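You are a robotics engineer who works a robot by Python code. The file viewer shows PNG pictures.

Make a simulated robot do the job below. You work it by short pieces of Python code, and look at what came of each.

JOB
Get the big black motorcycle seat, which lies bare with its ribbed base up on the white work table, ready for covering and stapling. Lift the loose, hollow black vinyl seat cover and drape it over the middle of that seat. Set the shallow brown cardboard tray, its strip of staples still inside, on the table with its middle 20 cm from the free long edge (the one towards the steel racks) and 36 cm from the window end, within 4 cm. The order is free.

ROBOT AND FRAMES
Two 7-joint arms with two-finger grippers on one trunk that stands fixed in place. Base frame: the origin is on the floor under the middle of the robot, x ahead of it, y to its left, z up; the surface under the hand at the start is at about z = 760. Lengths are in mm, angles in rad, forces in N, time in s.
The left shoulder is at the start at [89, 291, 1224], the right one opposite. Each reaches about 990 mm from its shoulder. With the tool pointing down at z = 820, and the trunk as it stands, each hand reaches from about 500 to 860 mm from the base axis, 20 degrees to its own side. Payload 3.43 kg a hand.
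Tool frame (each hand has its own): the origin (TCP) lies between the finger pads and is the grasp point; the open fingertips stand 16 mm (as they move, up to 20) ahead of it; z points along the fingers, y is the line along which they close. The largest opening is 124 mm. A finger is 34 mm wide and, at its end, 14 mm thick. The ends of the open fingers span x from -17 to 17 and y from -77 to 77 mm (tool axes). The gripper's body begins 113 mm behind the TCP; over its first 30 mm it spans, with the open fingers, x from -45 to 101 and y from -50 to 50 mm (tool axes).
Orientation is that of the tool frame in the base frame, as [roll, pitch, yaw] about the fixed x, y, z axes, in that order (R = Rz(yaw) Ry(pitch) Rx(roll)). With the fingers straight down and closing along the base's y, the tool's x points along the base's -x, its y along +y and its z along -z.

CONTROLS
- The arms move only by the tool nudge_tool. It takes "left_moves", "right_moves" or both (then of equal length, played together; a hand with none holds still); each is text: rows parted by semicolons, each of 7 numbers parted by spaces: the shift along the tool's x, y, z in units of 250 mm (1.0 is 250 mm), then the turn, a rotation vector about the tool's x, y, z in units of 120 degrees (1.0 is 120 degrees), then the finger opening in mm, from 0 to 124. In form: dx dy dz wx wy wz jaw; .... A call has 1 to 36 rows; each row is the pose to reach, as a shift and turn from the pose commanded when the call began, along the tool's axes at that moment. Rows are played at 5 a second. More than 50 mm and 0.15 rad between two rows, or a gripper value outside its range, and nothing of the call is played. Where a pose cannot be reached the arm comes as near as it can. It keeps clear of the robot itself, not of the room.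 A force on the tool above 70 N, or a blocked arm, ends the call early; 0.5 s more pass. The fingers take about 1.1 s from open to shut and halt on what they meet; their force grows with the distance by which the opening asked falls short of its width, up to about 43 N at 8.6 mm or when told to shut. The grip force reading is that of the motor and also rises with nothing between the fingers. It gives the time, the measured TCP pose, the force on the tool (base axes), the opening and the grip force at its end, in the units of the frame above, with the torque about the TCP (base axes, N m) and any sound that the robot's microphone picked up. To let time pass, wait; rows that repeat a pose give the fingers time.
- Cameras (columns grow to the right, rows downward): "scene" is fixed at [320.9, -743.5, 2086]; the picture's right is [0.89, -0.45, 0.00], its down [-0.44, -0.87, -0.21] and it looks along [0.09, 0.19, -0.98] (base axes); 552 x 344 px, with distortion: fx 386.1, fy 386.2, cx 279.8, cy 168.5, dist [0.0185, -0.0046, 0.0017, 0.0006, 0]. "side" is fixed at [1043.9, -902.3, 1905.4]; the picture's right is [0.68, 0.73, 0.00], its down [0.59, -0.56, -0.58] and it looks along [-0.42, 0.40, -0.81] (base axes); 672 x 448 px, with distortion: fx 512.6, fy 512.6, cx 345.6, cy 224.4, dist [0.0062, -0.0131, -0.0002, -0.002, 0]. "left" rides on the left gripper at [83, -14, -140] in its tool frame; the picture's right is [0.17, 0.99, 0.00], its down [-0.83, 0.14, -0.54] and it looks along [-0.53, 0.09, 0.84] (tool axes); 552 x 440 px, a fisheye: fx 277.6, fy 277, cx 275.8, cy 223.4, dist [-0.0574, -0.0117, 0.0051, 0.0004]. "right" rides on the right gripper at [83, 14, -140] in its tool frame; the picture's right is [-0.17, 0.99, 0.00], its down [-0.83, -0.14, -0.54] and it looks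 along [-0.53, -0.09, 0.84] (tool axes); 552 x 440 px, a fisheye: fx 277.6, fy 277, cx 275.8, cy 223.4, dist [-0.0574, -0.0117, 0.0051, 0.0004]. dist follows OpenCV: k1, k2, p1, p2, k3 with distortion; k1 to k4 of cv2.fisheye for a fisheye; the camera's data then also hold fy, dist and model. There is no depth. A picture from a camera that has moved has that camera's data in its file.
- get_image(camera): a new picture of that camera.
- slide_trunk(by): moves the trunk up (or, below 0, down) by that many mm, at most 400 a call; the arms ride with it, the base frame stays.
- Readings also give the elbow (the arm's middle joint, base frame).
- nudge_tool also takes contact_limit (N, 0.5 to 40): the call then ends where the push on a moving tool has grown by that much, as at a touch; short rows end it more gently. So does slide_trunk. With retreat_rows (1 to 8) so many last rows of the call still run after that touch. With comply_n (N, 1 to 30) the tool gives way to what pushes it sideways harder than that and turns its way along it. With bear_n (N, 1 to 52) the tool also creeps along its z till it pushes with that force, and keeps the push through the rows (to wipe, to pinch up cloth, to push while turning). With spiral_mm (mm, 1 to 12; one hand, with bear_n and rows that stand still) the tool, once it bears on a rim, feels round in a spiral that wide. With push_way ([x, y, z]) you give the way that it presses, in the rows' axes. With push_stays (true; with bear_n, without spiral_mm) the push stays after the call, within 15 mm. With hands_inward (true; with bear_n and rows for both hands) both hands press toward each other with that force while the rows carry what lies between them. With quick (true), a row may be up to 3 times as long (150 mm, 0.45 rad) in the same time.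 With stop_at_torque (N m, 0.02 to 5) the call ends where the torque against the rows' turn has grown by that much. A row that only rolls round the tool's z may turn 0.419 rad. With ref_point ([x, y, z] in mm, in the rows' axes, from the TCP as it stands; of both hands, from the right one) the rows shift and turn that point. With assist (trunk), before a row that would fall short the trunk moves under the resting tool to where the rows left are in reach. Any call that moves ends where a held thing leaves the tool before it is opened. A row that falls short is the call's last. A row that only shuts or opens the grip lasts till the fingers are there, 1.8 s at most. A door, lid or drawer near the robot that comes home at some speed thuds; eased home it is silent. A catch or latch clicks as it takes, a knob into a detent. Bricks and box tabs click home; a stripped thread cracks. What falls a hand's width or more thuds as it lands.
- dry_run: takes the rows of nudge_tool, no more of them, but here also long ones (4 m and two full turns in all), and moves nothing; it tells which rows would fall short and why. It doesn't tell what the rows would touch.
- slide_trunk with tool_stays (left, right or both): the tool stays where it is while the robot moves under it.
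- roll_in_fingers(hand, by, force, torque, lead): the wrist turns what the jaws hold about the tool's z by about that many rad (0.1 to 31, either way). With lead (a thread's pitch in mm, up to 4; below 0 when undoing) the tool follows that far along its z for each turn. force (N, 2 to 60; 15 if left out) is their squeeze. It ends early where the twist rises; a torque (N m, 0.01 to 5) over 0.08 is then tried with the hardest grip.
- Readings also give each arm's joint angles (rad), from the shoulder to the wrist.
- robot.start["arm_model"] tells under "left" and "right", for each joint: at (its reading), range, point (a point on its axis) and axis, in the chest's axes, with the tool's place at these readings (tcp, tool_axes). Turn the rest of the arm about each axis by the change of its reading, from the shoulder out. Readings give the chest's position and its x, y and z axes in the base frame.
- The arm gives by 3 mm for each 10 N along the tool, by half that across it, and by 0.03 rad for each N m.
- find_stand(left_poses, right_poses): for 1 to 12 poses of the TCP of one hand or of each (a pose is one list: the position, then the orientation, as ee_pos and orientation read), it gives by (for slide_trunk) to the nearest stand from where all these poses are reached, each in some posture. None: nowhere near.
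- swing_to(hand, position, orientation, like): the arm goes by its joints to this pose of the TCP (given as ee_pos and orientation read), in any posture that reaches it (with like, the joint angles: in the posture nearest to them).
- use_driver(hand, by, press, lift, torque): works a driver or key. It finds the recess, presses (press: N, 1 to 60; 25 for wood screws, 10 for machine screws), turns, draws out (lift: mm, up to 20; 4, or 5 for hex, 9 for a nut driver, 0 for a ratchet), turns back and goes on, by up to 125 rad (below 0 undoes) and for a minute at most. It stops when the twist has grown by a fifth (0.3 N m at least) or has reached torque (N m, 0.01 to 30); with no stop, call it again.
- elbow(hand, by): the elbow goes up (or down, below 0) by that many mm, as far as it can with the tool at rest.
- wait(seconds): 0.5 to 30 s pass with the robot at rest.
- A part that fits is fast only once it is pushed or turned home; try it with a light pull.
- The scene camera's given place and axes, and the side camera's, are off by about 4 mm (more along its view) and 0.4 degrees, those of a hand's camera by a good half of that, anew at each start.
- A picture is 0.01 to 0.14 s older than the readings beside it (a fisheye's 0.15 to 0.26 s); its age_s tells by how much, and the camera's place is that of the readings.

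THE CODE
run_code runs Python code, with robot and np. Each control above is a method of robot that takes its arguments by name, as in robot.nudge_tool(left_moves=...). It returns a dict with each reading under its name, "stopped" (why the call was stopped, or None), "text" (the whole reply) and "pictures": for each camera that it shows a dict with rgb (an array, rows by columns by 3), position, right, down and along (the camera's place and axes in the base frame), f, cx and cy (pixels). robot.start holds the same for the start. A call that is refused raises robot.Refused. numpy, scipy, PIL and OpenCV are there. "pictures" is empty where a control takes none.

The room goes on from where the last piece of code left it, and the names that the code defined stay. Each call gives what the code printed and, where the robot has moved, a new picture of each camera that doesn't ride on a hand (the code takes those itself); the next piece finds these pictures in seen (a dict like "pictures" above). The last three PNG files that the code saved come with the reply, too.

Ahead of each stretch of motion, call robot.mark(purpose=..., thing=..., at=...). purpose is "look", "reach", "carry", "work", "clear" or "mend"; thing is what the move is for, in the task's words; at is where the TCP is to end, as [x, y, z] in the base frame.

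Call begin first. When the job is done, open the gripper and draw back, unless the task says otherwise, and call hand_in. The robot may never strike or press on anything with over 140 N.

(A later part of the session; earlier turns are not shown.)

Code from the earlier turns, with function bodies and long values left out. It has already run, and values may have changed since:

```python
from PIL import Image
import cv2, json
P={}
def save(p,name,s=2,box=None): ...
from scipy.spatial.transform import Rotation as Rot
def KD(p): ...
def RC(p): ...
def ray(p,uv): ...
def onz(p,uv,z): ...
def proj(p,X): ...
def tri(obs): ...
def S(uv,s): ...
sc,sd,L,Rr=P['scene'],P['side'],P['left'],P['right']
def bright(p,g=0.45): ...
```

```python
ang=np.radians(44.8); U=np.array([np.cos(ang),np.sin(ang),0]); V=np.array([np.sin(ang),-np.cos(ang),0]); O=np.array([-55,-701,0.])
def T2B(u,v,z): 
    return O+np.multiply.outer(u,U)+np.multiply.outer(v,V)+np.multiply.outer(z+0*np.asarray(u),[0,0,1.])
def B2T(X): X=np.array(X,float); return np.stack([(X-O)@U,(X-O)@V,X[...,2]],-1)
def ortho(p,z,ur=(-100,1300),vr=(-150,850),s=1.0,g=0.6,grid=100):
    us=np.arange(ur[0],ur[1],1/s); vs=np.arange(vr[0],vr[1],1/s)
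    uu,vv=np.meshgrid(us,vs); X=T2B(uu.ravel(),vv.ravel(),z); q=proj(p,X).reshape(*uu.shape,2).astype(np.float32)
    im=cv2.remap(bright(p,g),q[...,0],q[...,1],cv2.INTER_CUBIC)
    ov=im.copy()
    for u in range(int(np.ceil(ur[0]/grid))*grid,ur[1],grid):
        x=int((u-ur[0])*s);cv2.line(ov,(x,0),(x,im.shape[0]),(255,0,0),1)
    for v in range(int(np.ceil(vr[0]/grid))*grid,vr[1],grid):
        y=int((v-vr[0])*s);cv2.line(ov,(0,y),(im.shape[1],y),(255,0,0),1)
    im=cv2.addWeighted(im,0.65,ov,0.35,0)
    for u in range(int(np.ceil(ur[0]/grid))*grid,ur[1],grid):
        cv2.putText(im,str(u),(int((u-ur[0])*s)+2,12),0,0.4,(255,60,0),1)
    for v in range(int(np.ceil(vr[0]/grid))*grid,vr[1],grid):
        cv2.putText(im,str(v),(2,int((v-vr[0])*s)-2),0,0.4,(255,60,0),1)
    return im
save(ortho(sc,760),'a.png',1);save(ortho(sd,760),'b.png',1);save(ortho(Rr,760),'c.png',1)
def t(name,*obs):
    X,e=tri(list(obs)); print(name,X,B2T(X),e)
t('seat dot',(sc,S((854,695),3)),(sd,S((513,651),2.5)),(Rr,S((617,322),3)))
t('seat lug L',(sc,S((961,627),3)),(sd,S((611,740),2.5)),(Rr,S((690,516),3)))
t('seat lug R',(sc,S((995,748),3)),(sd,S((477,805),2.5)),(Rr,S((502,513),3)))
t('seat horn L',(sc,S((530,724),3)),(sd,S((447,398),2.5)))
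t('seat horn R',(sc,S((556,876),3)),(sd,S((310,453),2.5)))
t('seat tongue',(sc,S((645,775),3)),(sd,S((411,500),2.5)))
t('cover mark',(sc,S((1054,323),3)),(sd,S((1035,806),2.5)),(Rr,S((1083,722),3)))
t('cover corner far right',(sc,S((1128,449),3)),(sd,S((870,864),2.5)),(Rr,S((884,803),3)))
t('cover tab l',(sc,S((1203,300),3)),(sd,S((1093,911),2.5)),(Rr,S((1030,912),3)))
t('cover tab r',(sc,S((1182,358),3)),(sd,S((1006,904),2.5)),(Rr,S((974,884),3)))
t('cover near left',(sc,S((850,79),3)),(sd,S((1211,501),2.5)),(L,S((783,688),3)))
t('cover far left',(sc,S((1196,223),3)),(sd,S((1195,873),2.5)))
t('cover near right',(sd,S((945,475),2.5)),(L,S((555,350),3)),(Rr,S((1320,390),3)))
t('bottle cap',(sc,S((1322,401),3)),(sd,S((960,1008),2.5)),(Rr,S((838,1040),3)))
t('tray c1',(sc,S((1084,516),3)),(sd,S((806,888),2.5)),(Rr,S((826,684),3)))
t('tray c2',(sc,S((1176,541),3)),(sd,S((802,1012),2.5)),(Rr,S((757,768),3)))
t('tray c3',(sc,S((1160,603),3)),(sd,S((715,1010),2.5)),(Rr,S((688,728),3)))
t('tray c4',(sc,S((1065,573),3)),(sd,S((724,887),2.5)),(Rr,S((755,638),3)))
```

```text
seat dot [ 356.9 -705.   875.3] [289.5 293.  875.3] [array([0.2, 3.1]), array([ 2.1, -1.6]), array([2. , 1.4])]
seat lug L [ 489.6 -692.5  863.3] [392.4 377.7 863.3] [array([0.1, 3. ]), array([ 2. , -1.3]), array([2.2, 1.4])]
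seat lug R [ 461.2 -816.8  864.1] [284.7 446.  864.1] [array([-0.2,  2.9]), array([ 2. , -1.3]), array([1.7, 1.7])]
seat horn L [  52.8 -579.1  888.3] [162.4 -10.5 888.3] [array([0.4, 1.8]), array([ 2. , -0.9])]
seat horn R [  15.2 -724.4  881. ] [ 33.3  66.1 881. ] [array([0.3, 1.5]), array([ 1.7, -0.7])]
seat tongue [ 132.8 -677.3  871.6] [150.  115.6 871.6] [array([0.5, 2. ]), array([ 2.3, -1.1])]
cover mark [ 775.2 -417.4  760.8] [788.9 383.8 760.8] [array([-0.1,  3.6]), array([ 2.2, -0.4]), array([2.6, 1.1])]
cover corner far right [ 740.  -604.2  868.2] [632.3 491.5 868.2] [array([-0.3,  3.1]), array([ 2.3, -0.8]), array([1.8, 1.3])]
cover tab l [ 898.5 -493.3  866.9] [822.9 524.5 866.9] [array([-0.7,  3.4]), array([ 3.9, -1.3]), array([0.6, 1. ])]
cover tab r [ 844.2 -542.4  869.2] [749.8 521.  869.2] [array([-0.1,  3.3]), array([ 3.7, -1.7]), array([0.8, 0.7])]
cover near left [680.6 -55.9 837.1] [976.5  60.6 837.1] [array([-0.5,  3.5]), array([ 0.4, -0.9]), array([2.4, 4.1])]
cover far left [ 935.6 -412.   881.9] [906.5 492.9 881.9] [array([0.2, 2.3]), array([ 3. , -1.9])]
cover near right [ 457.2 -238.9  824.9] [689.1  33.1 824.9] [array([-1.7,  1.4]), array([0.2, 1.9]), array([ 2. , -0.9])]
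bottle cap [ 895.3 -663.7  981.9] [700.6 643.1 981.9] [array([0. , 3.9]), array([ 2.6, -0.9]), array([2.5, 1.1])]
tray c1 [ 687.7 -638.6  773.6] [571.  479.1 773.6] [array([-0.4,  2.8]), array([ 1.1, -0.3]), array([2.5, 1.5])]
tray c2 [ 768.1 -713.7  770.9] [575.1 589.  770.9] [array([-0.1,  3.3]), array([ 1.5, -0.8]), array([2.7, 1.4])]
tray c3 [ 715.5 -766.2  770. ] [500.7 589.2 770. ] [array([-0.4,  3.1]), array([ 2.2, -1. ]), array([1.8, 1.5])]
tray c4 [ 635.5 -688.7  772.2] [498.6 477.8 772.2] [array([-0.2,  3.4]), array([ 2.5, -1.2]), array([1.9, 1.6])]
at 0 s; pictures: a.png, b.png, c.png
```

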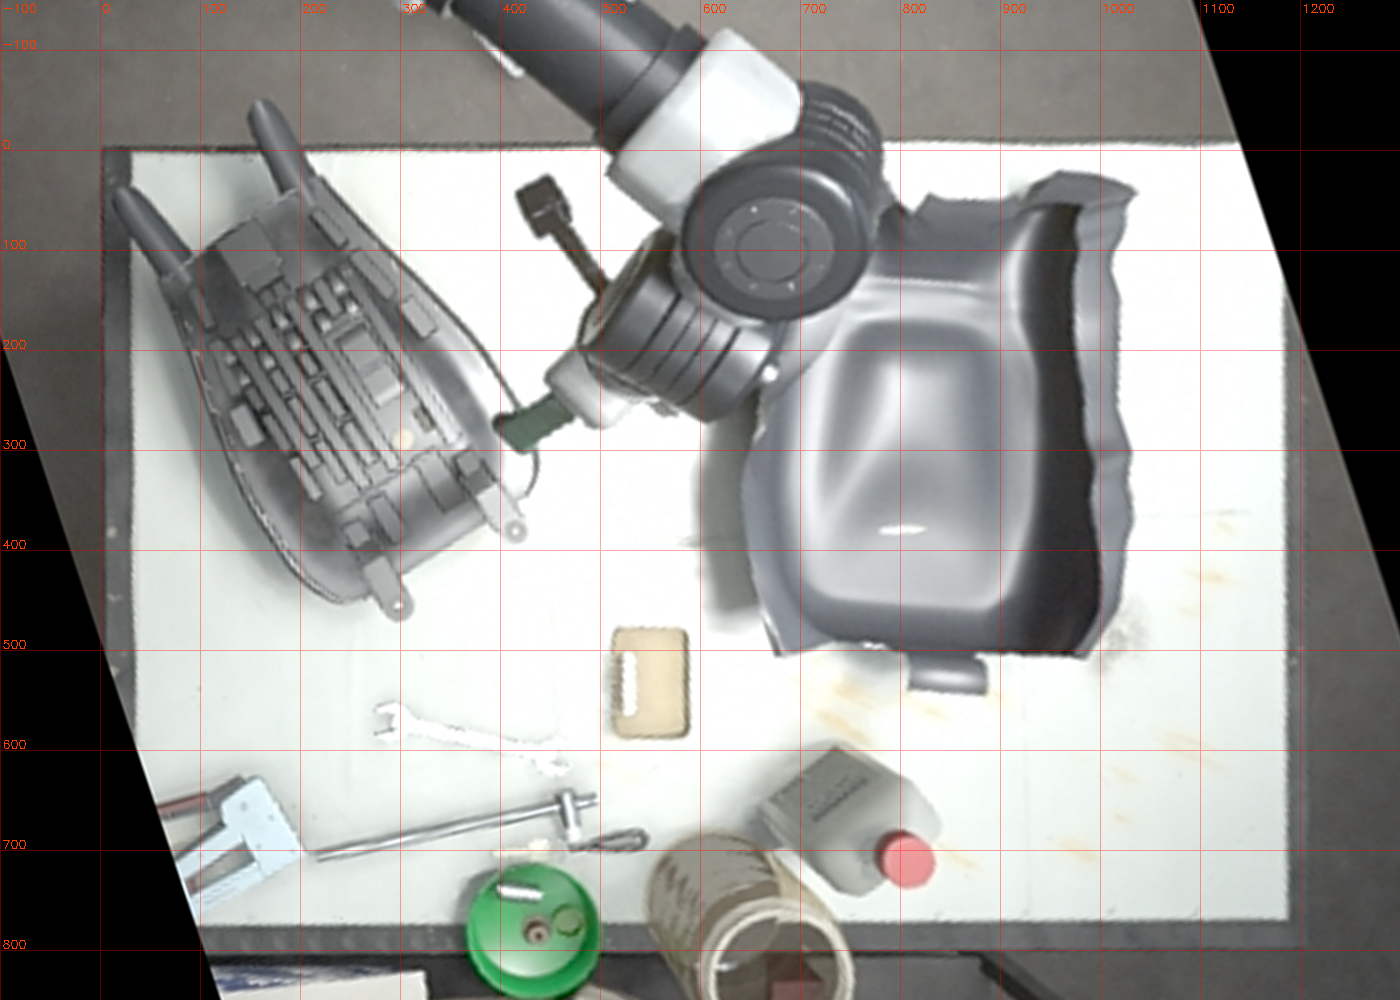

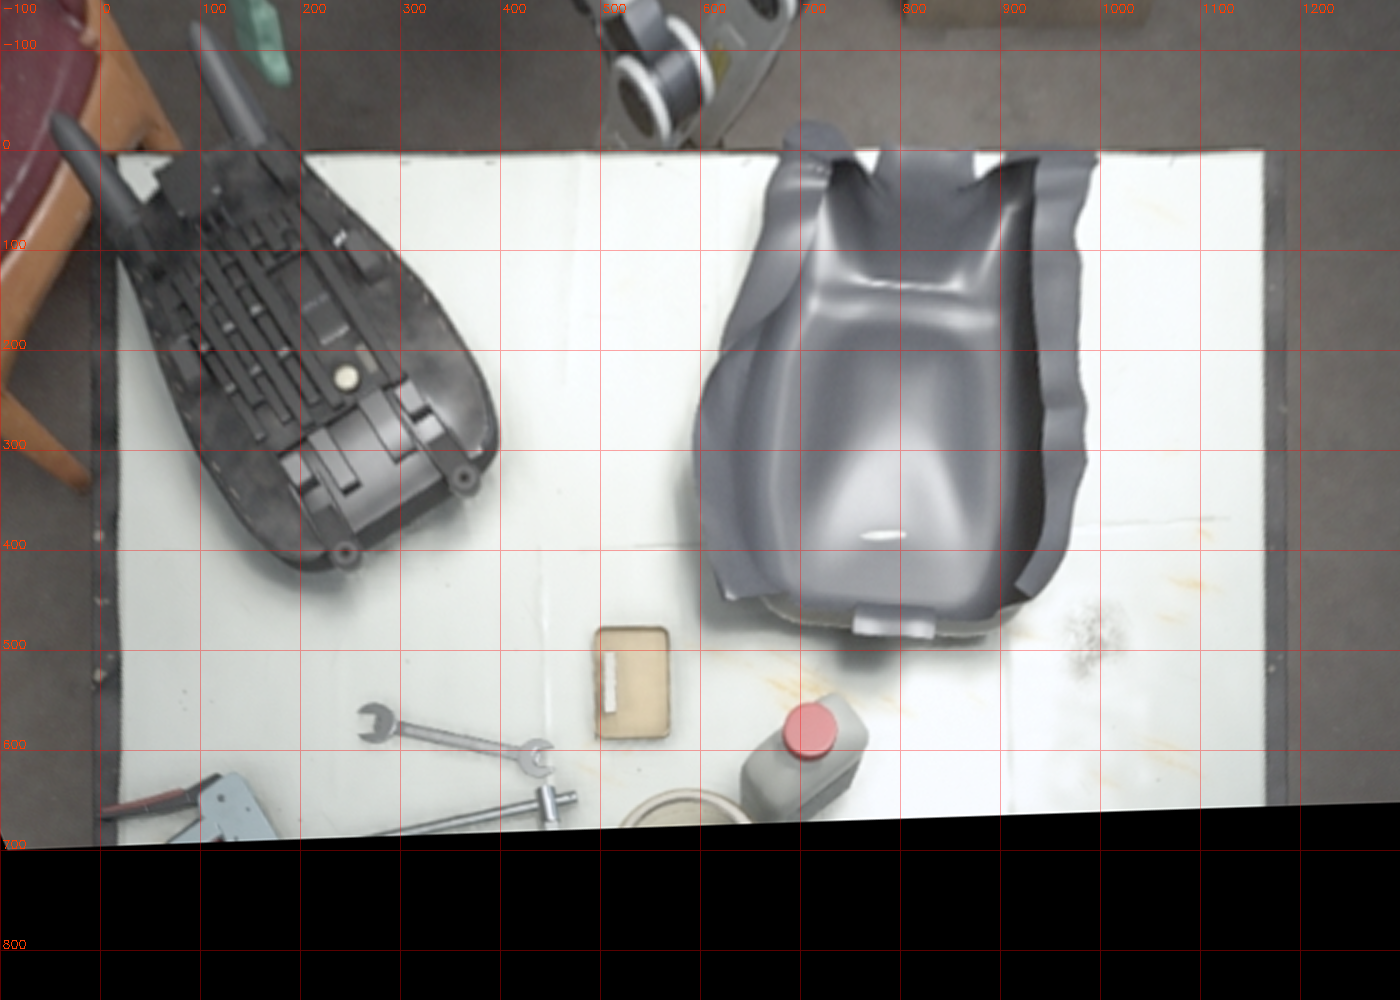

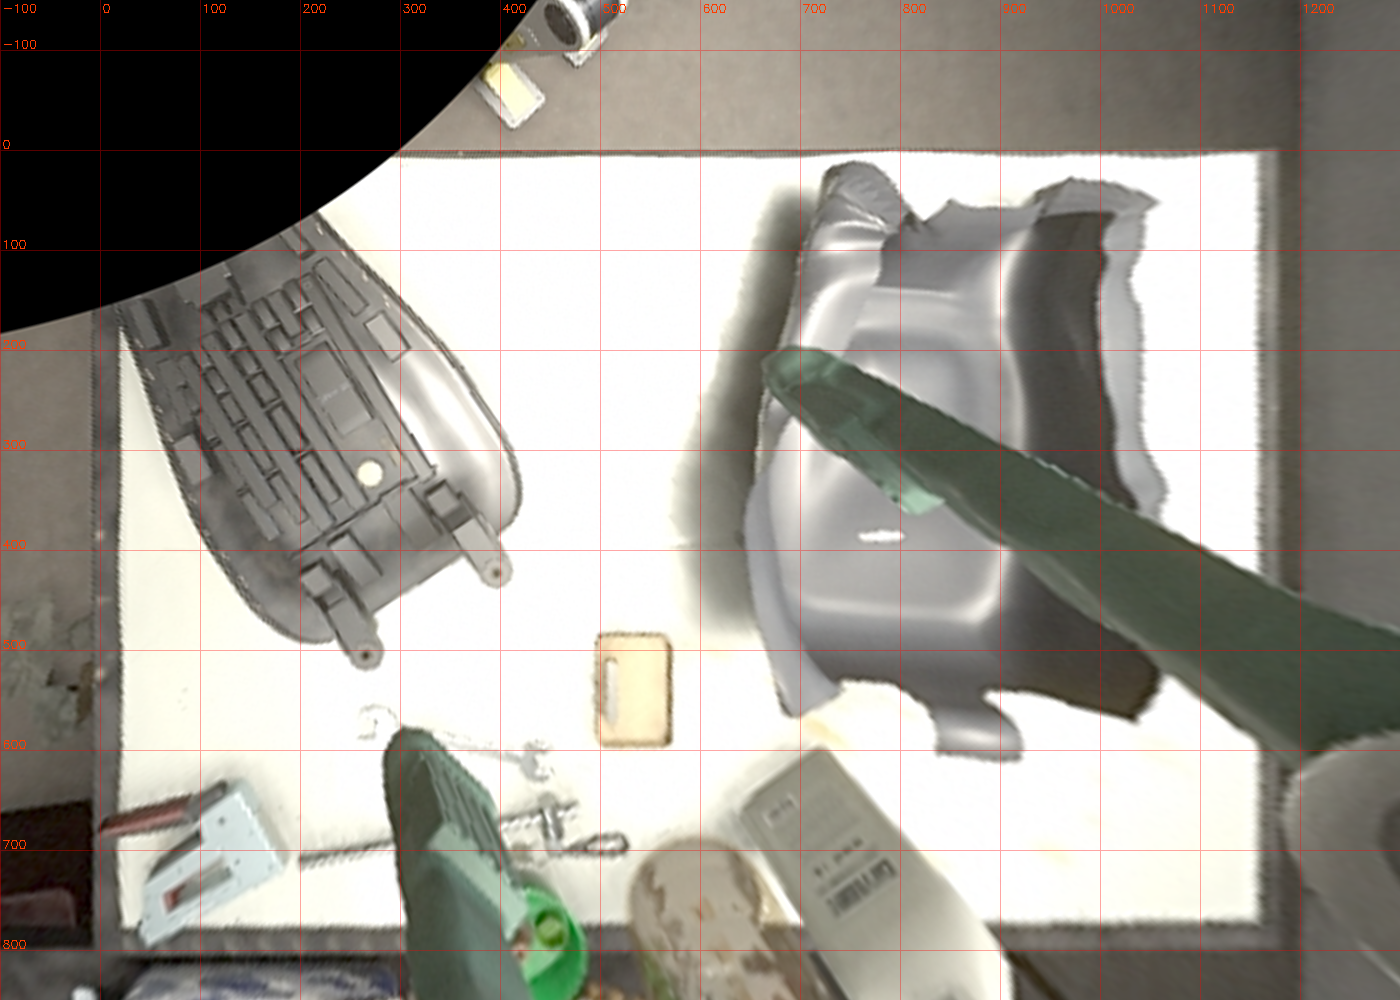

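```python
def avg(cam,n=6):
    ps=[robot.get_image(camera=cam)['pictures'][cam] for i in range(n)]
    p=dict(ps[-1]); p['rgb']=np.mean([q['rgb'] for q in ps],0).round().astype(np.uint8); return p
sc,sd,L,Rr=[avg(c) for c in ['scene','side','left','right']]
def zoom(p,box,s,name=None,g=0.6,marks=None,tick=10):
    im=Image.fromarray(bright(p,g)).crop(box); im=np.array(im.resize((int(im.width*s),int(im.height*s)),Image.BICUBIC))
    for x in range((box[0]//tick+1)*tick,box[2],tick):
        X=int((x-box[0]+.5)*s); cv2.line(im,(X,0),(X,6),(255,0,0),1)
        if x%(2*tick)==0: cv2.putText(im,str(x),(X-12,20),0,0.42,(255,0,0),1)
    for y in range((box[1]//tick+1)*tick,box[3],tick):
        Y=int((y-box[1]+.5)*s); cv2.line(im,(0,Y),(6,Y),(255,0,0),1)
        if y%(2*tick)==0: cv2.putText(im,str(y),(8,Y+4),0,0.42,(255,0,0),1)
    if marks is not None:
        for m in np.atleast_2d(proj(p,np.array(marks,float))):
            cv2.circle(im,(int((m[0]-box[0]+.5)*s),int((m[1]-box[1]+.5)*s)),3,(255,0,255),-1)
    if name: Image.fromarray(im).save(name)
    return im
zoom(sc,(250,10,420,180),7,'a.png');zoom(sd,(320,180,510,380),6,'b.png');zoom(L,(40,100,280,310),5.5,'c.png');
```

```text
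at 0 s; pictures: a.png, b.png, c.png
```

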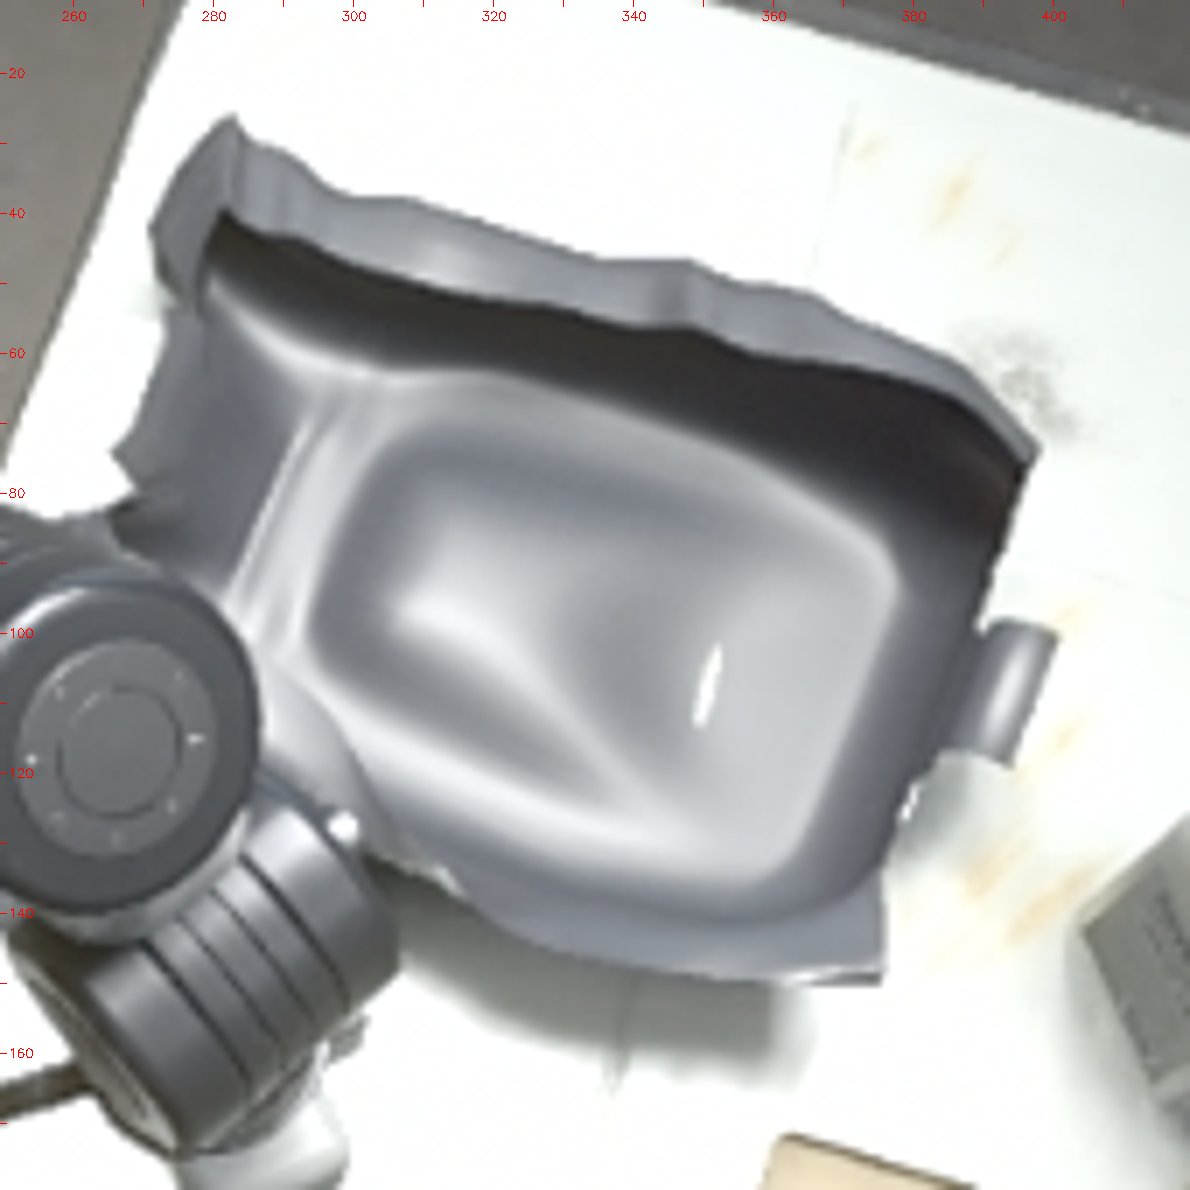

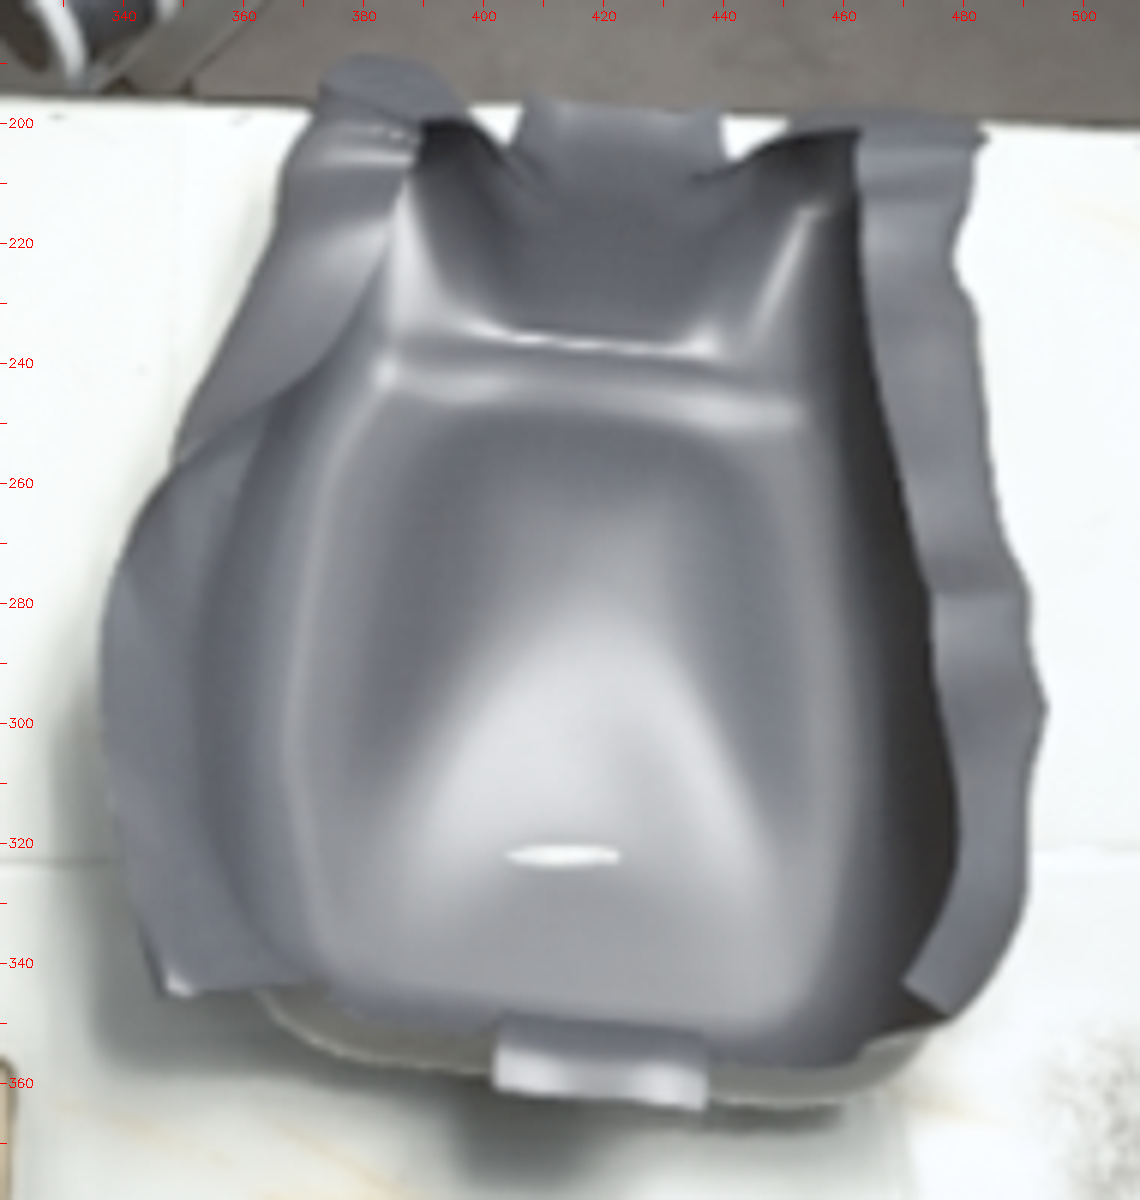

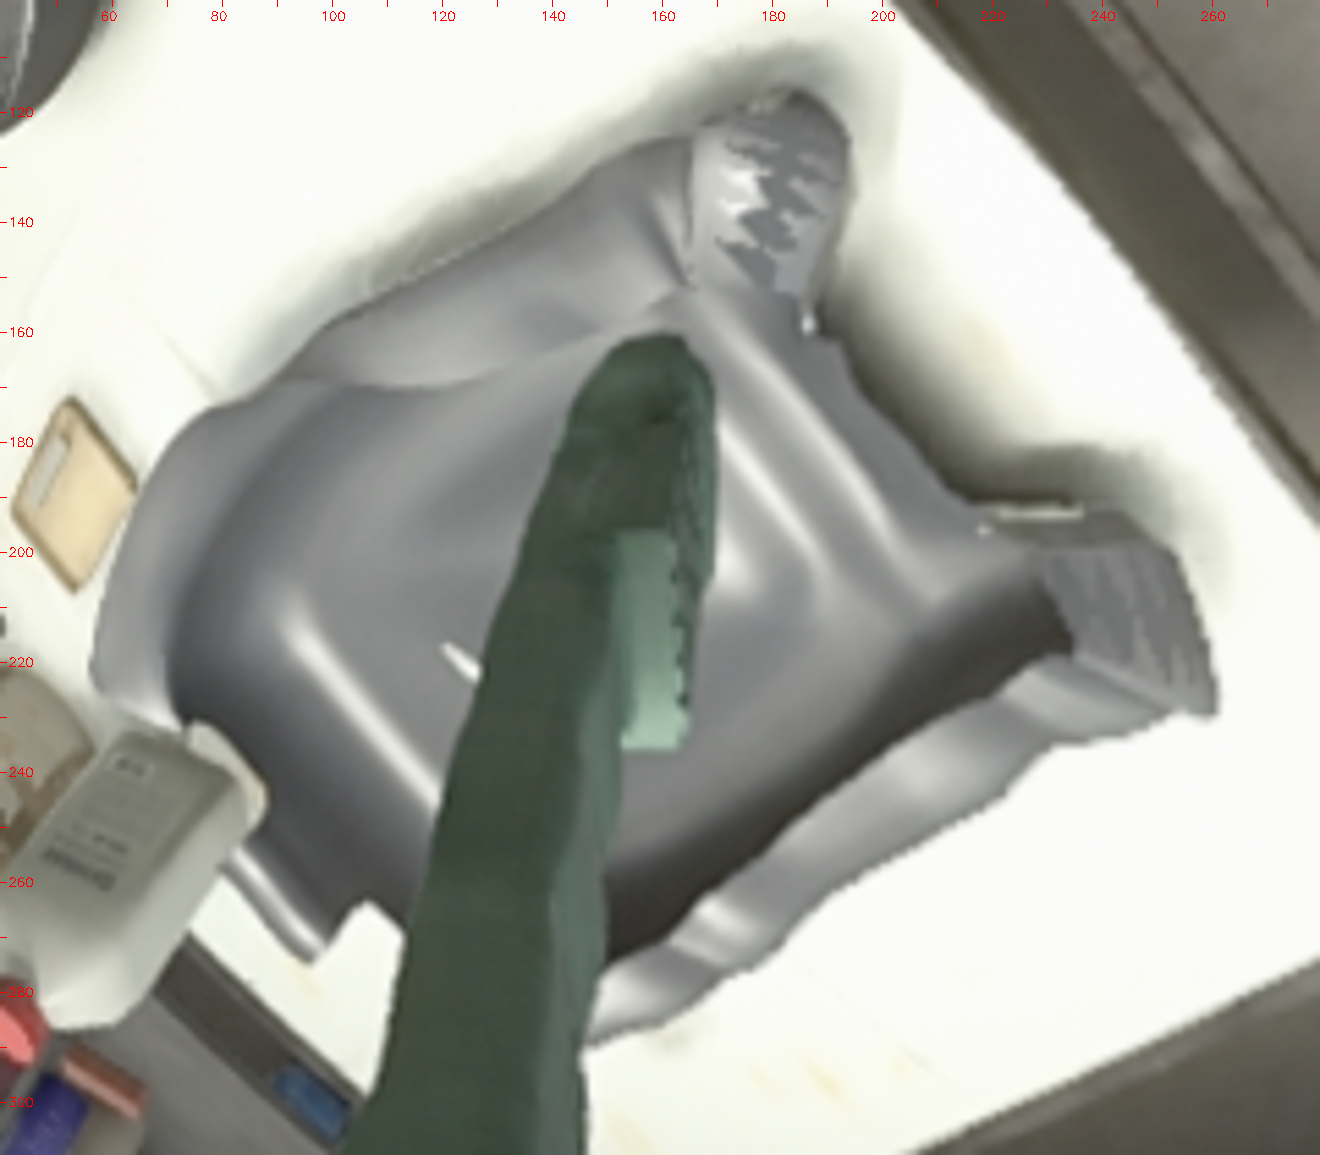

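```python
from scipy.optimize import least_squares
def Z(box,s): return lambda x,y:(box[0]+(x+.5)/s-.5, box[1]+(y+.5)/s-.5)
za=Z((250,10),7); zb=Z((320,180),6); zc=Z((40,100),5.5)
cams={'sc':sc,'sd':sd,'L':L,'R':Rr}
C=[
 ({'sc':S((854,695),3),'sd':S((513,651),2.5),'R':S((617,322),3)},None),
 ({'sc':S((961,627),3),'sd':S((611,740),2.5),'R':S((690,516),3)},None),
 ({'sc':S((995,748),3),'sd':S((477,805),2.5),'R':S((502,513),3)},None),
 ({'sc':za(708,686),'sd':zb(563,855),'R':S((1083,722),3)},760),
 ({'sc':za(883,984),'sd':zb(168,994),'R':S((884,803),3)},None),
 ({'sc':za(233,115),'sd':zb(990,137),'L':zc(1218,716),'R':S((1452,622),3)},None),
 ({'sc':za(1057,635),'sd':zb(706,1110),'L':zc(315,963)},None),
 ({'sc':S((1322,401),3),'sd':S((960,1007),2.5),'R':S((838,1040),3)},None),
 ({'sc':S((1084,516),3),'sd':S((806,888),2.5),'R':S((826,684),3)},None),
 ({'sc':S((1176,541),3),'sd':S((802,1012),2.5),'R':S((757,768),3),'L':zc(76,597)},None),
 ({'sc':S((1160,603),3),'sd':S((715,1010),2.5),'R':S((688,728),3),'L':zc(8,515)},None),
 ({'sc':S((1065,573),3),'sd':S((724,887),2.5),'R':S((755,638),3),'L':zc(69,391)},None),
 ({'sd':S((1357,505),2.5),'L':S((969,757),3),'R':S((1503,646),3)},760),
 ({'sc':S((1440,140),3),'R':S((1057,1033),3)},760),
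]
def adj(p,x):
    q=dict(p); R=Rot.from_rotvec(x[:3]).as_matrix()
    for k in['right','down','along']: q[k]=R@p[k]
    q['position']=p['position']+x[3:]; return q
names=list(cams)
def res(x):
    cs={n:adj(cams[n],x[6*i:6*i+6]) for i,n in enumerate(names)}
    r=[]
    for i,n in enumerate(names):
        k=1 if i<2 else .55
        r+=list(x[6*i:6*i+3]/np.radians(.35*k))+list(x[6*i+3:6*i+6]/(4*k))
    for j,(o,z) in enumerate(C):
        X=x[24+3*j:27+3*j]
        for n,uv in o.items(): r+=list((proj(cs[n],X)-uv)/0.6)
        if z: r.append((X[2]-z)/3)
    return np.array(r)
x0=np.r_[np.zeros(24),np.concatenate([tri([(cams[n],np.array(uv)) for n,uv in o.items()])[0] for o,z in C])]
s_=least_squares(res,x0,x_scale=np.r_[np.tile([.005]*3+[4]*3,4),np.ones(3*len(C))*3]); print(s_.cost,len(s_.fun))
ADJ={n:s_.x[6*i:6*i+6] for i,n in enumerate(names)}
for n in names: print(n,np.degrees(ADJ[n][:3]).round(2).tolist(),ADJ[n][3:])
print(B2T(s_.x[24:].reshape(-1,3)))
sc0,sd0,L0,R0=[adj(cams[n],ADJ[n]) for n in names]
def curve3(p1,c1,p2,c2):
    # for each point of c1, find depth whose projection lies on polyline c2
    c2=np.array(c2,float); tt=np.linspace(0,len(c2)-1,600); D=np.c_[np.interp(tt,range(len(c2)),c2[:,0]),np.interp(tt,range(len(c2)),c2[:,1])]
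    out=[]
    for uv in c1:
        zs=np.arange(760,930,.5); d=ray(p1,uv); X=p1['position']+np.outer((zs-p1['position'][2])/d[2],d)
        q=proj(p2,X); e=np.linalg.norm(q[:,None]-D[None],axis=2).min(1); i=e.argmin(); out.append(np.r_[B2T(X[i]),e[i]])
    return np.array(out)
lo_sc=[za(*a) for a in [(233,115),(255,143),(290,155),(345,193),(410,197),(600,258),(690,258),(740,282),(810,293),(850,318),(950,355),(1000,400),(1042,452)]]
lo_sd=[zb(*a) for a in [(975,180),(953,255),(977,320),(985,430),(1000,530),(1030,595),(1048,710),(1028,800),(1028,900),(1000,965),(955,1012)]]
li_sc=[za(*a) for a in [(222,208),(260,235),(295,236),(360,268),(480,300),(550,305),(630,326),(690,325),(750,352),(860,370),(950,395),(1000,435),(1030,465)]]
li_sd=[zb(*a) for a in [(858,180),(866,310),(895,450),(930,590),(935,660),(955,780),(957,870),(935,935),(906,982)]]
print('left outer',curve3(sd0,lo_sd,sc0,lo_sc));print('left inner',curve3(sd0,li_sd,sc0,li_sc))
ro_sd=[zb(*a) for a in [(320,100),(282,170),(275,235),(225,340),(178,440),(165,475),(125,535),(103,630),(102,750),(125,880),(166,990)]]
ro_L=[zc(*a) for a in [(790,88),(700,125),(610,160),(520,220),(330,322),(275,380),(200,412),(160,450),(130,510),(92,650),(97,695)]]
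print('right outer',curve3(sd0,ro_sd,L0,ro_L))
ro_sc=[za(*a) for a in [(370,850),(440,880),(480,915),(560,950),(700,975),(800,985),(883,984)]]
print('right outer',curve3(sd0,ro_sd[5:],sc0,ro_sc))
t('tongue r',(sd0,zb(527,92)),(sc0,za(112,453)),(R0,S((1368,502),3)))
t('tongue l',(sd0,zb(718,108)),(sc0,za(165,312)))
```

```text
15.795540684725967 117
sc [-0.45, 0.4, -0.27] [ 0.  -2.7 -2.2]
sd [-0.1, 0.11, -0.17] [-1.4 -0.  -1. ]
L [0.1, -0.12, 0.24] [1.5 1.3 0.1]
R [-0.03, -0.07, 0.01] [-1.1 -0.5  1.1]
[[ 283.4  293.7  873. ]
 [ 386.4  378.7  862.3]
 [ 278.3  446.6  862.8]
 [ 780.5  385.3  761.1]
 [ 624.9  492.6  868.5]
 [ 977.3   62.9  825.2]
 [ 812.9  528.2  866.9]
 [ 693.3  643.6  982.4]
 [ 564.4  479.9  773.7]
 [ 567.5  589.7  770.9]
 [ 493.6  590.1  771.3]
 [ 491.8  478.7  769.6]
 [1162.6    3.1  759.4]
 [1158.9  772.8  759.1]]
left outer [[970.3  81.  817.    0. ]
 [952.8 129.8 827.    0. ]
 [957.6 166.8 831.5   0.1]
 [952.4 226.  837.5   0. ]
 [948.3 282.4 852.    0. ]
 [956.4 311.3 851.5   0. ]
 [958.2 358.8 846.5   0. ]
 [939.4 407.2 867.5   0. ]
 [934.2 446.9 867.5   0. ]
 [921.1 471.9 867.    0.1]
 [901.6 492.3 872.5   0.1]]
left inner [[914.1  95.3 833.5   0. ]
 [909.5 167.7 838.    0.1]
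 [911.2 244.9 850.    0. ]
 [913.6 318.9 866.5   0.1]
 [914.  345.3 859.    0. ]
 [911.5 403.6 875.    0.1]
 [904.4 445.7 888.5   0.1]
 [894.1 470.2 887.5   0. ]
 [881.4 489.1 890.    0. ]]
right outer [[679.3  54.2 829.    0. ]
 [662.6  96.  831.5   0. ]
 [660.5 108.4 800.    0. ]
 [639.4 184.2 827.5   0.1]
 [620.9 236.4 830.    0.1]
 [616.6 270.4 857.5   0.1]
 [601.9 301.  861.5   0. ]
 [595.6 350.3 874.    0. ]
 [593.8 353.9 780.5   0. ]
 [607.7 448.1 865.    0.1]
 [624.  490.9 868.    0.1]]
right outer [[616.4 263.  845.5   0. ]
 [601.9 300.7 861.    0. ]
 [595.  342.6 860.    0.1]
 [597.4 400.1 873.    0.1]
 [607.9 451.  871.5   0. ]
 [623.7 483.1 849.    0. ]]
tongue r [ 538.9 -209.   854.9] [768.1  69.4 854.9] [array([-0.2,  0.5]), array([0.1, 0.2]), array([0.9, 0. ])]
tongue l [ 597.9 -148.6  846.7] [852.5  68.1 846.7] [array([-0.3,  0.2]), array([-0. , -0.2])]
at 0 s; pictures: none, as the robot has not moved
```

```python
h_sd=[zb(*a) for a in [(250,440),(205,530),(190,650),(200,800),(240,930),(290,975)]]
h_L=[zc(*a) for a in [(340,390),(260,465),(200,550),(172,620),(168,690),(180,722)]]
print(curve3(sd0,h_sd,L0,h_L))
h_sc=[za(*a) for a in [(400,830),(480,865),(560,890),(650,912),(750,925),(820,910),(860,880)]]
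print(curve3(sd0,h_sd,sc0,h_sc))
from scipy.spatial.transform import Slerp
from scipy.interpolate import CubicSpline, PchipInterpolator
from scipy.spatial.transform import RotationSpline
st=robot.start; last=st
AM=st['arm_model']['right']
def fk(q,r=None,am=AM):
    r=r or last
    Cp=np.array(r['chest position']);Ca=np.array(r['chest axes']).T
    R=np.eye(3);tt=np.zeros(3);pts=[]
    for i in range(7):
        a=np.array(am['axis'][i]);a/=np.linalg.norm(a);p=np.array(am['point'][i])
        pts.append(Cp+Ca@(R@p+tt))
        Ri=Rot.from_rotvec(a*(q[i]-am['at'][i])).as_matrix()
        tt=tt+R@(p-Ri@p);R=R@Ri
    return Cp+Ca@(R@np.array(am['tcp'])+tt),Ca@R@np.array(am['tool_axes']).T,np.array(pts)
print(fk(AM['at']))
Zw=np.array([0,0,1.])
def ori(yaw=0,tilt=0,lean=0):
    # fingers down closing along U; tilt>0: fingers point toward +U; lean>0: toward +V; then yaw about z (deg)
    R0_=np.c_[-V,U,-Zw]
    return Rot.from_rotvec(Zw*np.radians(yaw))*Rot.from_rotvec(V*np.radians(tilt))*Rot.from_rotvec(-U*np.radians(lean))*Rot.from_matrix(R0_)
print(ori(0,40).as_matrix()[:,2]@U, ori(0,0,20).as_matrix()[:,2]@V)
def cur(r=None,h='right'):
    r=r or last; return np.array(r[h+'_ee_pos']),Rot.from_euler('xyz',r[h+'_orientation'])
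cmd=[*cur(),124.]
def rows_of(poses,base=None):
    p0,R0_=(base or cmd)[:2]; out=[]
    for p,R,j in poses:
        d=R0_.inv().apply(p-p0)/250; w=(R0_.inv()*R).as_rotvec()/np.radians(120)
        out.append(' '.join('%.5f'%x for x in [*d,*w])+' %.1f'%j)
    return '; '.join(out)
def path(way,step=35,astep=0.11,base=None,ease=True):
    w=[tuple(base or cmd)]+list(way)
    Pp=np.array([a[0] for a in w]);Rs=Rot.concatenate([a[1] for a in w]);J=np.array([a[2] for a in w],float)
    seg=np.maximum(np.maximum(np.linalg.norm(np.diff(Pp,axis=0),axis=1)/step,(Rs[:-1].inv()*Rs[1:]).magnitude()/astep),0.3)
    s=np.r_[0,np.cumsum(seg)]
    fp=PchipInterpolator(s,Pp);rv=(Rs[0].inv()*Rs).as_rotvec();fr=PchipInterpolator(s,rv)
    n=int(np.ceil(s[-1]))+(2 if ease else 0)
    wts=np.ones(n)
    if ease and n>=4: wts[[0,-1]]=.35; wts[[1,-2]]=.7
    ss=np.cumsum(wts)/wts.sum()*s[-1]
    return [(fp(x),Rs[0]*Rot.from_rotvec(fr(x)),float(np.interp(x,s,J))) for x in ss]
def show(r):
    p,R=cur(r); print('t',r['time'],'stopped',r['stopped'],'pos',p,'T',B2T(p),'F',r['right_ft_force'],'Tq',r['right_torque'],'w',r['right_gripper_width'],'g',r['right_grasp_force'],'q',r['right_joint angles'],'elb',r['right_elbow'])
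def play(poses,**kw):
    global last,cmd
    assert len(poses)<=36,len(poses)
    r=robot.nudge_tool(right_moves=rows_of(poses),**kw); last=r
    p,R=cur(r)
    if r['stopped'] or np.linalg.norm(p-poses[-1][0])>8:
        print(r['text']); cmd=[p,R,poses[-1][2]]
    else: cmd=list(poses[-1])
    show(r); return r
def dry(way): 
    print(robot.dry_run(right_moves=rows_of(way))['text'])
way=[(T2B(560,310,930),ori(0,35),70),(T2B(625,310,830),ori(0,35),70),(T2B(680,300,1100),ori(0,10),0),(T2B(600,300,1330),ori(10,0),0),(T2B(150,310,1330),ori(31,-10),0),(T2B(150,310,1200),ori(31,-20),0),(T2B(300,220,1050),ori(31,-55),0),(T2B(390,175,900),ori(31,-80),0)]
dry(way)
```

```text
[[649.4 298.5 929.5   0. ]
 [633.2 299.2 864.    1.4]
 [628.5 333.5 829.    0.8]
 [634.1 403.9 841.    0. ]
 [650.1 457.7 845.5   0. ]
 [668.4 477.1 851.5   0.1]]
[[650.4 248.8 851.    6.6]
 [633.1 280.8 833.    0. ]
 [628.6 339.7 840.5   0. ]
 [634.1 404.8 843.    0. ]
 [650.7 437.3 798.5   0.9]
 [669.  467.7 829.    0. ]]
(array([ 395.4, -590.1, 1201.7]), array([[-1., -0.,  0.],
       [ 0.,  1.,  0.],
       [-0.,  0., -1.]]), array([[  89.9, -216.1, 1224.2],
       [  89.9, -291. , 1224.2],
       [  84.9, -371.7, 1306.6],
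       [ 105.5, -559.4, 1501.3],
       [ 381.2, -534.6, 1503. ],
       [ 395.4, -590.1, 1446.7],
       [ 395.4, -590.1, 1391.7]]))
0.6427876096865393 0.3420201433256687
right hand would fall short: row 4, 5, 6, 7, 8 (row 4: joint 2, 5 at its end (1 is at the shoulder); short by 123.0 mm and 0.14 rad; no clear posture reaches the last pose from here; it does with the tool turned by [-0.017, -0.087, 0.524] rad about the base axes; with assist the robot looks for a place from which the rows are in reach)
at 0 s; pictures: scene, side
```

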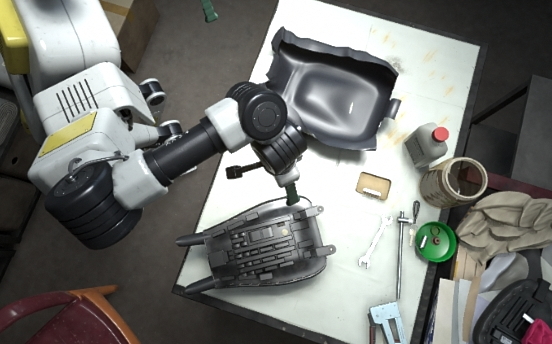

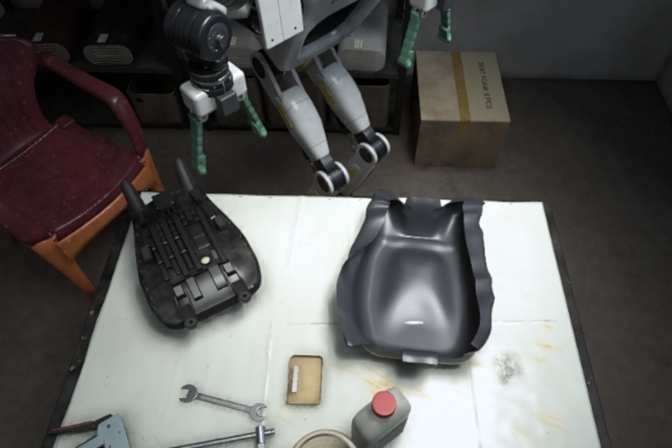

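```python
def pl(p,R): return [*map(float,p),*map(float,R.as_euler('xyz'))]
def fs(way):
    r=robot.find_stand(right_poses=[pl(w[0],w[1]) for w in way]); print(r['text'][:400])
fs(way); fs(way[:-1]); fs(way[:2]); fs(way[3:6]); fs(way[-1:])
lo,hi=np.array(AM['range']).T
def ik(p,R,q0,dz=0,r=None):
    Rm=R.as_matrix()
    def f(q):
        a,b,_=fk(q,r); return np.r_[(a+[0,0,dz]-p),300*Rot.from_matrix(b@Rm.T).as_rotvec(),1.0*(q-q0)]
    s=least_squares(f,np.clip(q0,lo+.03,hi-.03),bounds=(lo+.02,hi-.02)); return s.x,np.linalg.norm(s.fun[:6])
np.set_printoptions(precision=2,suppress=True,linewidth=160)
for dz in [0,100,200]:
    q=np.array(AM['at']);print(dz)
    for p,R,j in way:
        q,e=ik(p,R,q,dz); print(B2T(p),q,round(e,1),fk(q)[2][3].round())
```

```text
by: None
by: None
by: 0.0
by: 100.0
by: None
0
[560. 310. 930.] [ 0.06  1.76  0.21  1.78 -0.68  0.36  2.79] 0.0 [ 156. -667. 1280.]
[625. 310. 830.] [-0.55  2.    0.42  1.67 -0.23  0.28  2.95] 0.0 [ 256. -636. 1275.]
[ 680.  300. 1100.] [-0.26  2.38  0.85  1.46 -1.29  0.57  2.98] 0.0 [ 318. -540. 1411.]
[ 600.  300. 1330.] [ 0.24  2.55  0.46  1.38 -1.45  0.89  2.54] 71.3 [ 220. -495. 1525.]
[ 150.  310. 1330.] [ 0.51  2.55 -0.65  1.06 -1.45  1.01  1.13] 33.0 [ 131. -523. 1530.]
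[ 150.  310. 1200.] [ 0.75  2.46 -0.57  1.61 -1.29  0.51  1.62] 0.0 [  60. -546. 1513.]
[ 300.  220. 1050.] [ 0.01  2.55  0.03  2.41 -1.45 -0.03  2.98] 10.3 [ 283. -506. 1480.]
[390. 175. 900.] [-0.59  2.55  0.25  2.05 -1.45 -0.11  2.98] 165.4 [ 397. -500. 1327.]
100
[560. 310. 930.] [ 0.8   1.26 -0.27  1.61 -1.1   0.09  2.43] 0.0 [ 151. -654. 1108.]
[625. 310. 830.] [ 0.95  1.   -0.45  1.38 -1.04 -0.06  2.26] 0.0 [ 201. -608. 1033.]
[ 680.  300. 1100.] [ 2.45  0.91 -1.8   1.48 -1.45  0.23  2.94] 0.0 [ 339. -576. 1299.]
[ 600.  300. 1330.] [ 2.95  0.53 -2.55  1.11 -1.45  0.84  2.48] 90.9 [ 342. -471. 1455.]
[ 150.  310. 1330.] [ 2.93  1.06 -2.55  0.05 -1.45  0.16  0.67] 244.5 [ 251. -618. 1352.]
[ 150.  310. 1200.] [ 2.83  1.22 -2.55  0.5  -1.45  0.12  1.02] 196.0 [ 222. -645. 1301.]
[ 300.  220. 1050.] [ 2.46  1.13 -2.55  1.9  -1.45 -0.48  2.63] 175.3 [ 270. -631. 1257.]
[390. 175. 900.] [ 1.99  0.55 -2.55  1.56 -1.45 -0.22  2.98] 184.3 [ 420. -478. 1152.]
200
[560. 310. 930.] [ 0.78  1.11 -0.35  1.43 -1.    0.05  2.23] 0.0 [ 159. -631. 1055.]
[625. 310. 830.] [ 0.96  0.86 -0.53  1.1  -0.92 -0.01  2.03] 0.0 [ 218. -572.  993.]
[ 680.  300. 1100.] [ 2.06  0.93 -1.47  1.45 -1.45 -0.    2.87] 0.0 [ 344. -581. 1210.]
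[ 600.  300. 1330.] [ 2.95  0.69 -2.45  1.36 -1.45  0.66  2.62] 26.8 [ 320. -520. 1433.]
[ 150.  310. 1330.] [ 2.81  1.19 -2.55  0.34 -1.45  0.28  0.9 ] 208.7 [ 230. -642. 1303.]
[ 150.  310. 1200.] [ 2.88  1.41 -2.55  1.02 -1.45 -0.1   1.4 ] 147.3 [ 166. -668. 1259.]
[ 300.  220. 1050.] [ 2.26  1.03 -2.55  1.9  -1.45 -0.51  2.83] 103.8 [ 305. -612. 1225.]
[390. 175. 900.] [ 1.7   0.39 -2.55  1.2  -1.45 -0.24  2.98] 137.5 [ 409. -419. 1048.]
at 0 s; pictures: scene, side
```

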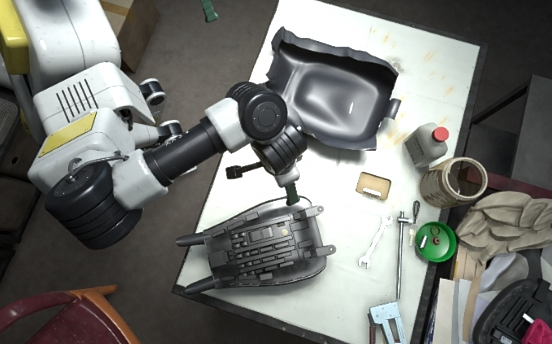

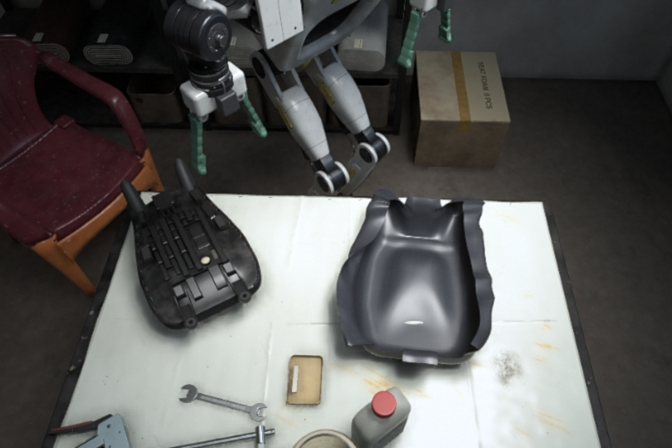

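```python
FL=Rot.from_rotvec([0,0,np.pi])
SC=np.array([232,248.]); SA=np.array([0.52,0.854]); SL=np.array([0.854,-0.52])
def seatp(l,a,z): q=SC+l*SL+a*SA; return T2B(q[0],q[1],z)
for fl in [Rot.identity(),FL]:
    print('---')
    for tl in [-20,-35,-50,-65]:
        for z in [900,980]:
            print(tl,z,end=' ');fs([(seatp(150,15,z),ori(31,tl)*fl)])
for fl in [Rot.identity(),FL]:
    way=[(T2B(560,320,905),ori(0,45)*fl,70),(T2B(625,320,838),ori(0,45)*fl,70),(T2B(660,310,1050),ori(0,30)*fl,0),(T2B(560,300,1230),ori(10,20)*fl,0),(seatp(-50,15,1280),ori(31,10)*fl,0),(seatp(-120,15,1280),ori(31,0)*fl,0),(seatp(-80,15,1170),ori(31,-10)*fl,0),(seatp(50,15,1080),ori(31,-30)*fl,0),(seatp(150,15,930),ori(31,-40)*fl,0)]
    try: dry(way)
    except Exception as e: print(e)
```

```text
---
-20 900 by: 0.0
-20 980 by: 0.0
-35 900 by: -100.0
-35 980 by: -100.0
-50 900 by: 200.0
-50 980 by: None
-65 900 by: None
-65 980 by: None
---
-20 900 by: 0.0
-20 980 by: 0.0
-35 900 by: 0.0
-35 980 by: 0.0
-50 900 by: 200.0
-50 980 by: None
-65 900 by: None
-65 980 by: None
right hand would fall short: row 5, 6, 9 (row 5: joint 2, 5 at its end (1 is at the shoulder); short by 91.0 mm and 0.105 rad; the last pose is in reach with the trunk moved by 200.0 mm; with assist the robot looks for a place from which the rows are in reach)
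right hand would fall short: row 4, 5, 6, 7, 8, 9 (row 4: joint 1, 5 at its end (1 is at the shoulder); short by 90.0 mm and 0.14 rad; another posture of the arm reaches the last pose; with assist the robot looks for a place from which the rows are in reach)
at 0 s; pictures: scene, side
```

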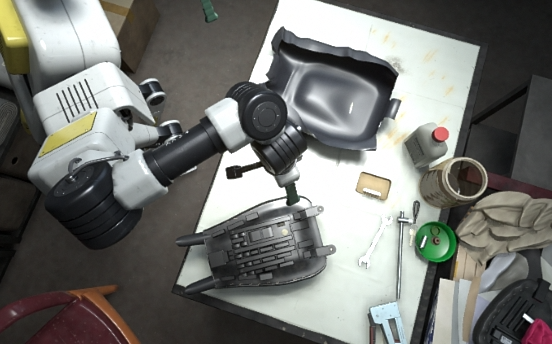

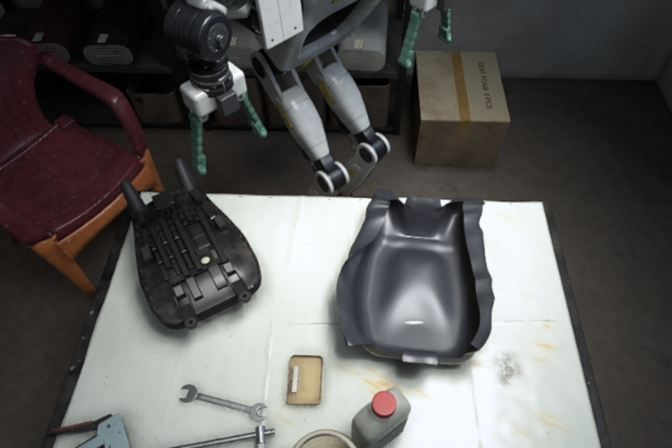

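```python
G=T2B(627,320,838); RG=ori(0,45); zG=RG.as_matrix()[:,2]
robot.mark(purpose='reach',thing='black vinyl seat cover',at=G.tolist())
ps=path([(G-zG*170+[0,0,25],ori(4,42),76),(G-zG*95,RG,70)],step=35,astep=0.1); print(len(ps))
print(robot.dry_run(right_moves=rows_of(ps))['text'])
r=play(ps)
R1=avg('right',3); zoom(R1,(0,0,552,440),2.5,'a.png',tick=20);
```

```text
15
every row is in reach
t 3.5 stopped None pos [ 568.5 -532.7  904.4] T [561.01 319.92 904.4 ] F [0.5, 0.3, 0.0] Tq [-0.01, 0.0, -0.02] w 70.4 g 0.1 q [0.988, 1.525, -0.649, 1.691, -0.705, 0.386, 2.606] elb [126.8, -674.5, 1202.2]
at 4 s; pictures: scene, side, a.png
```

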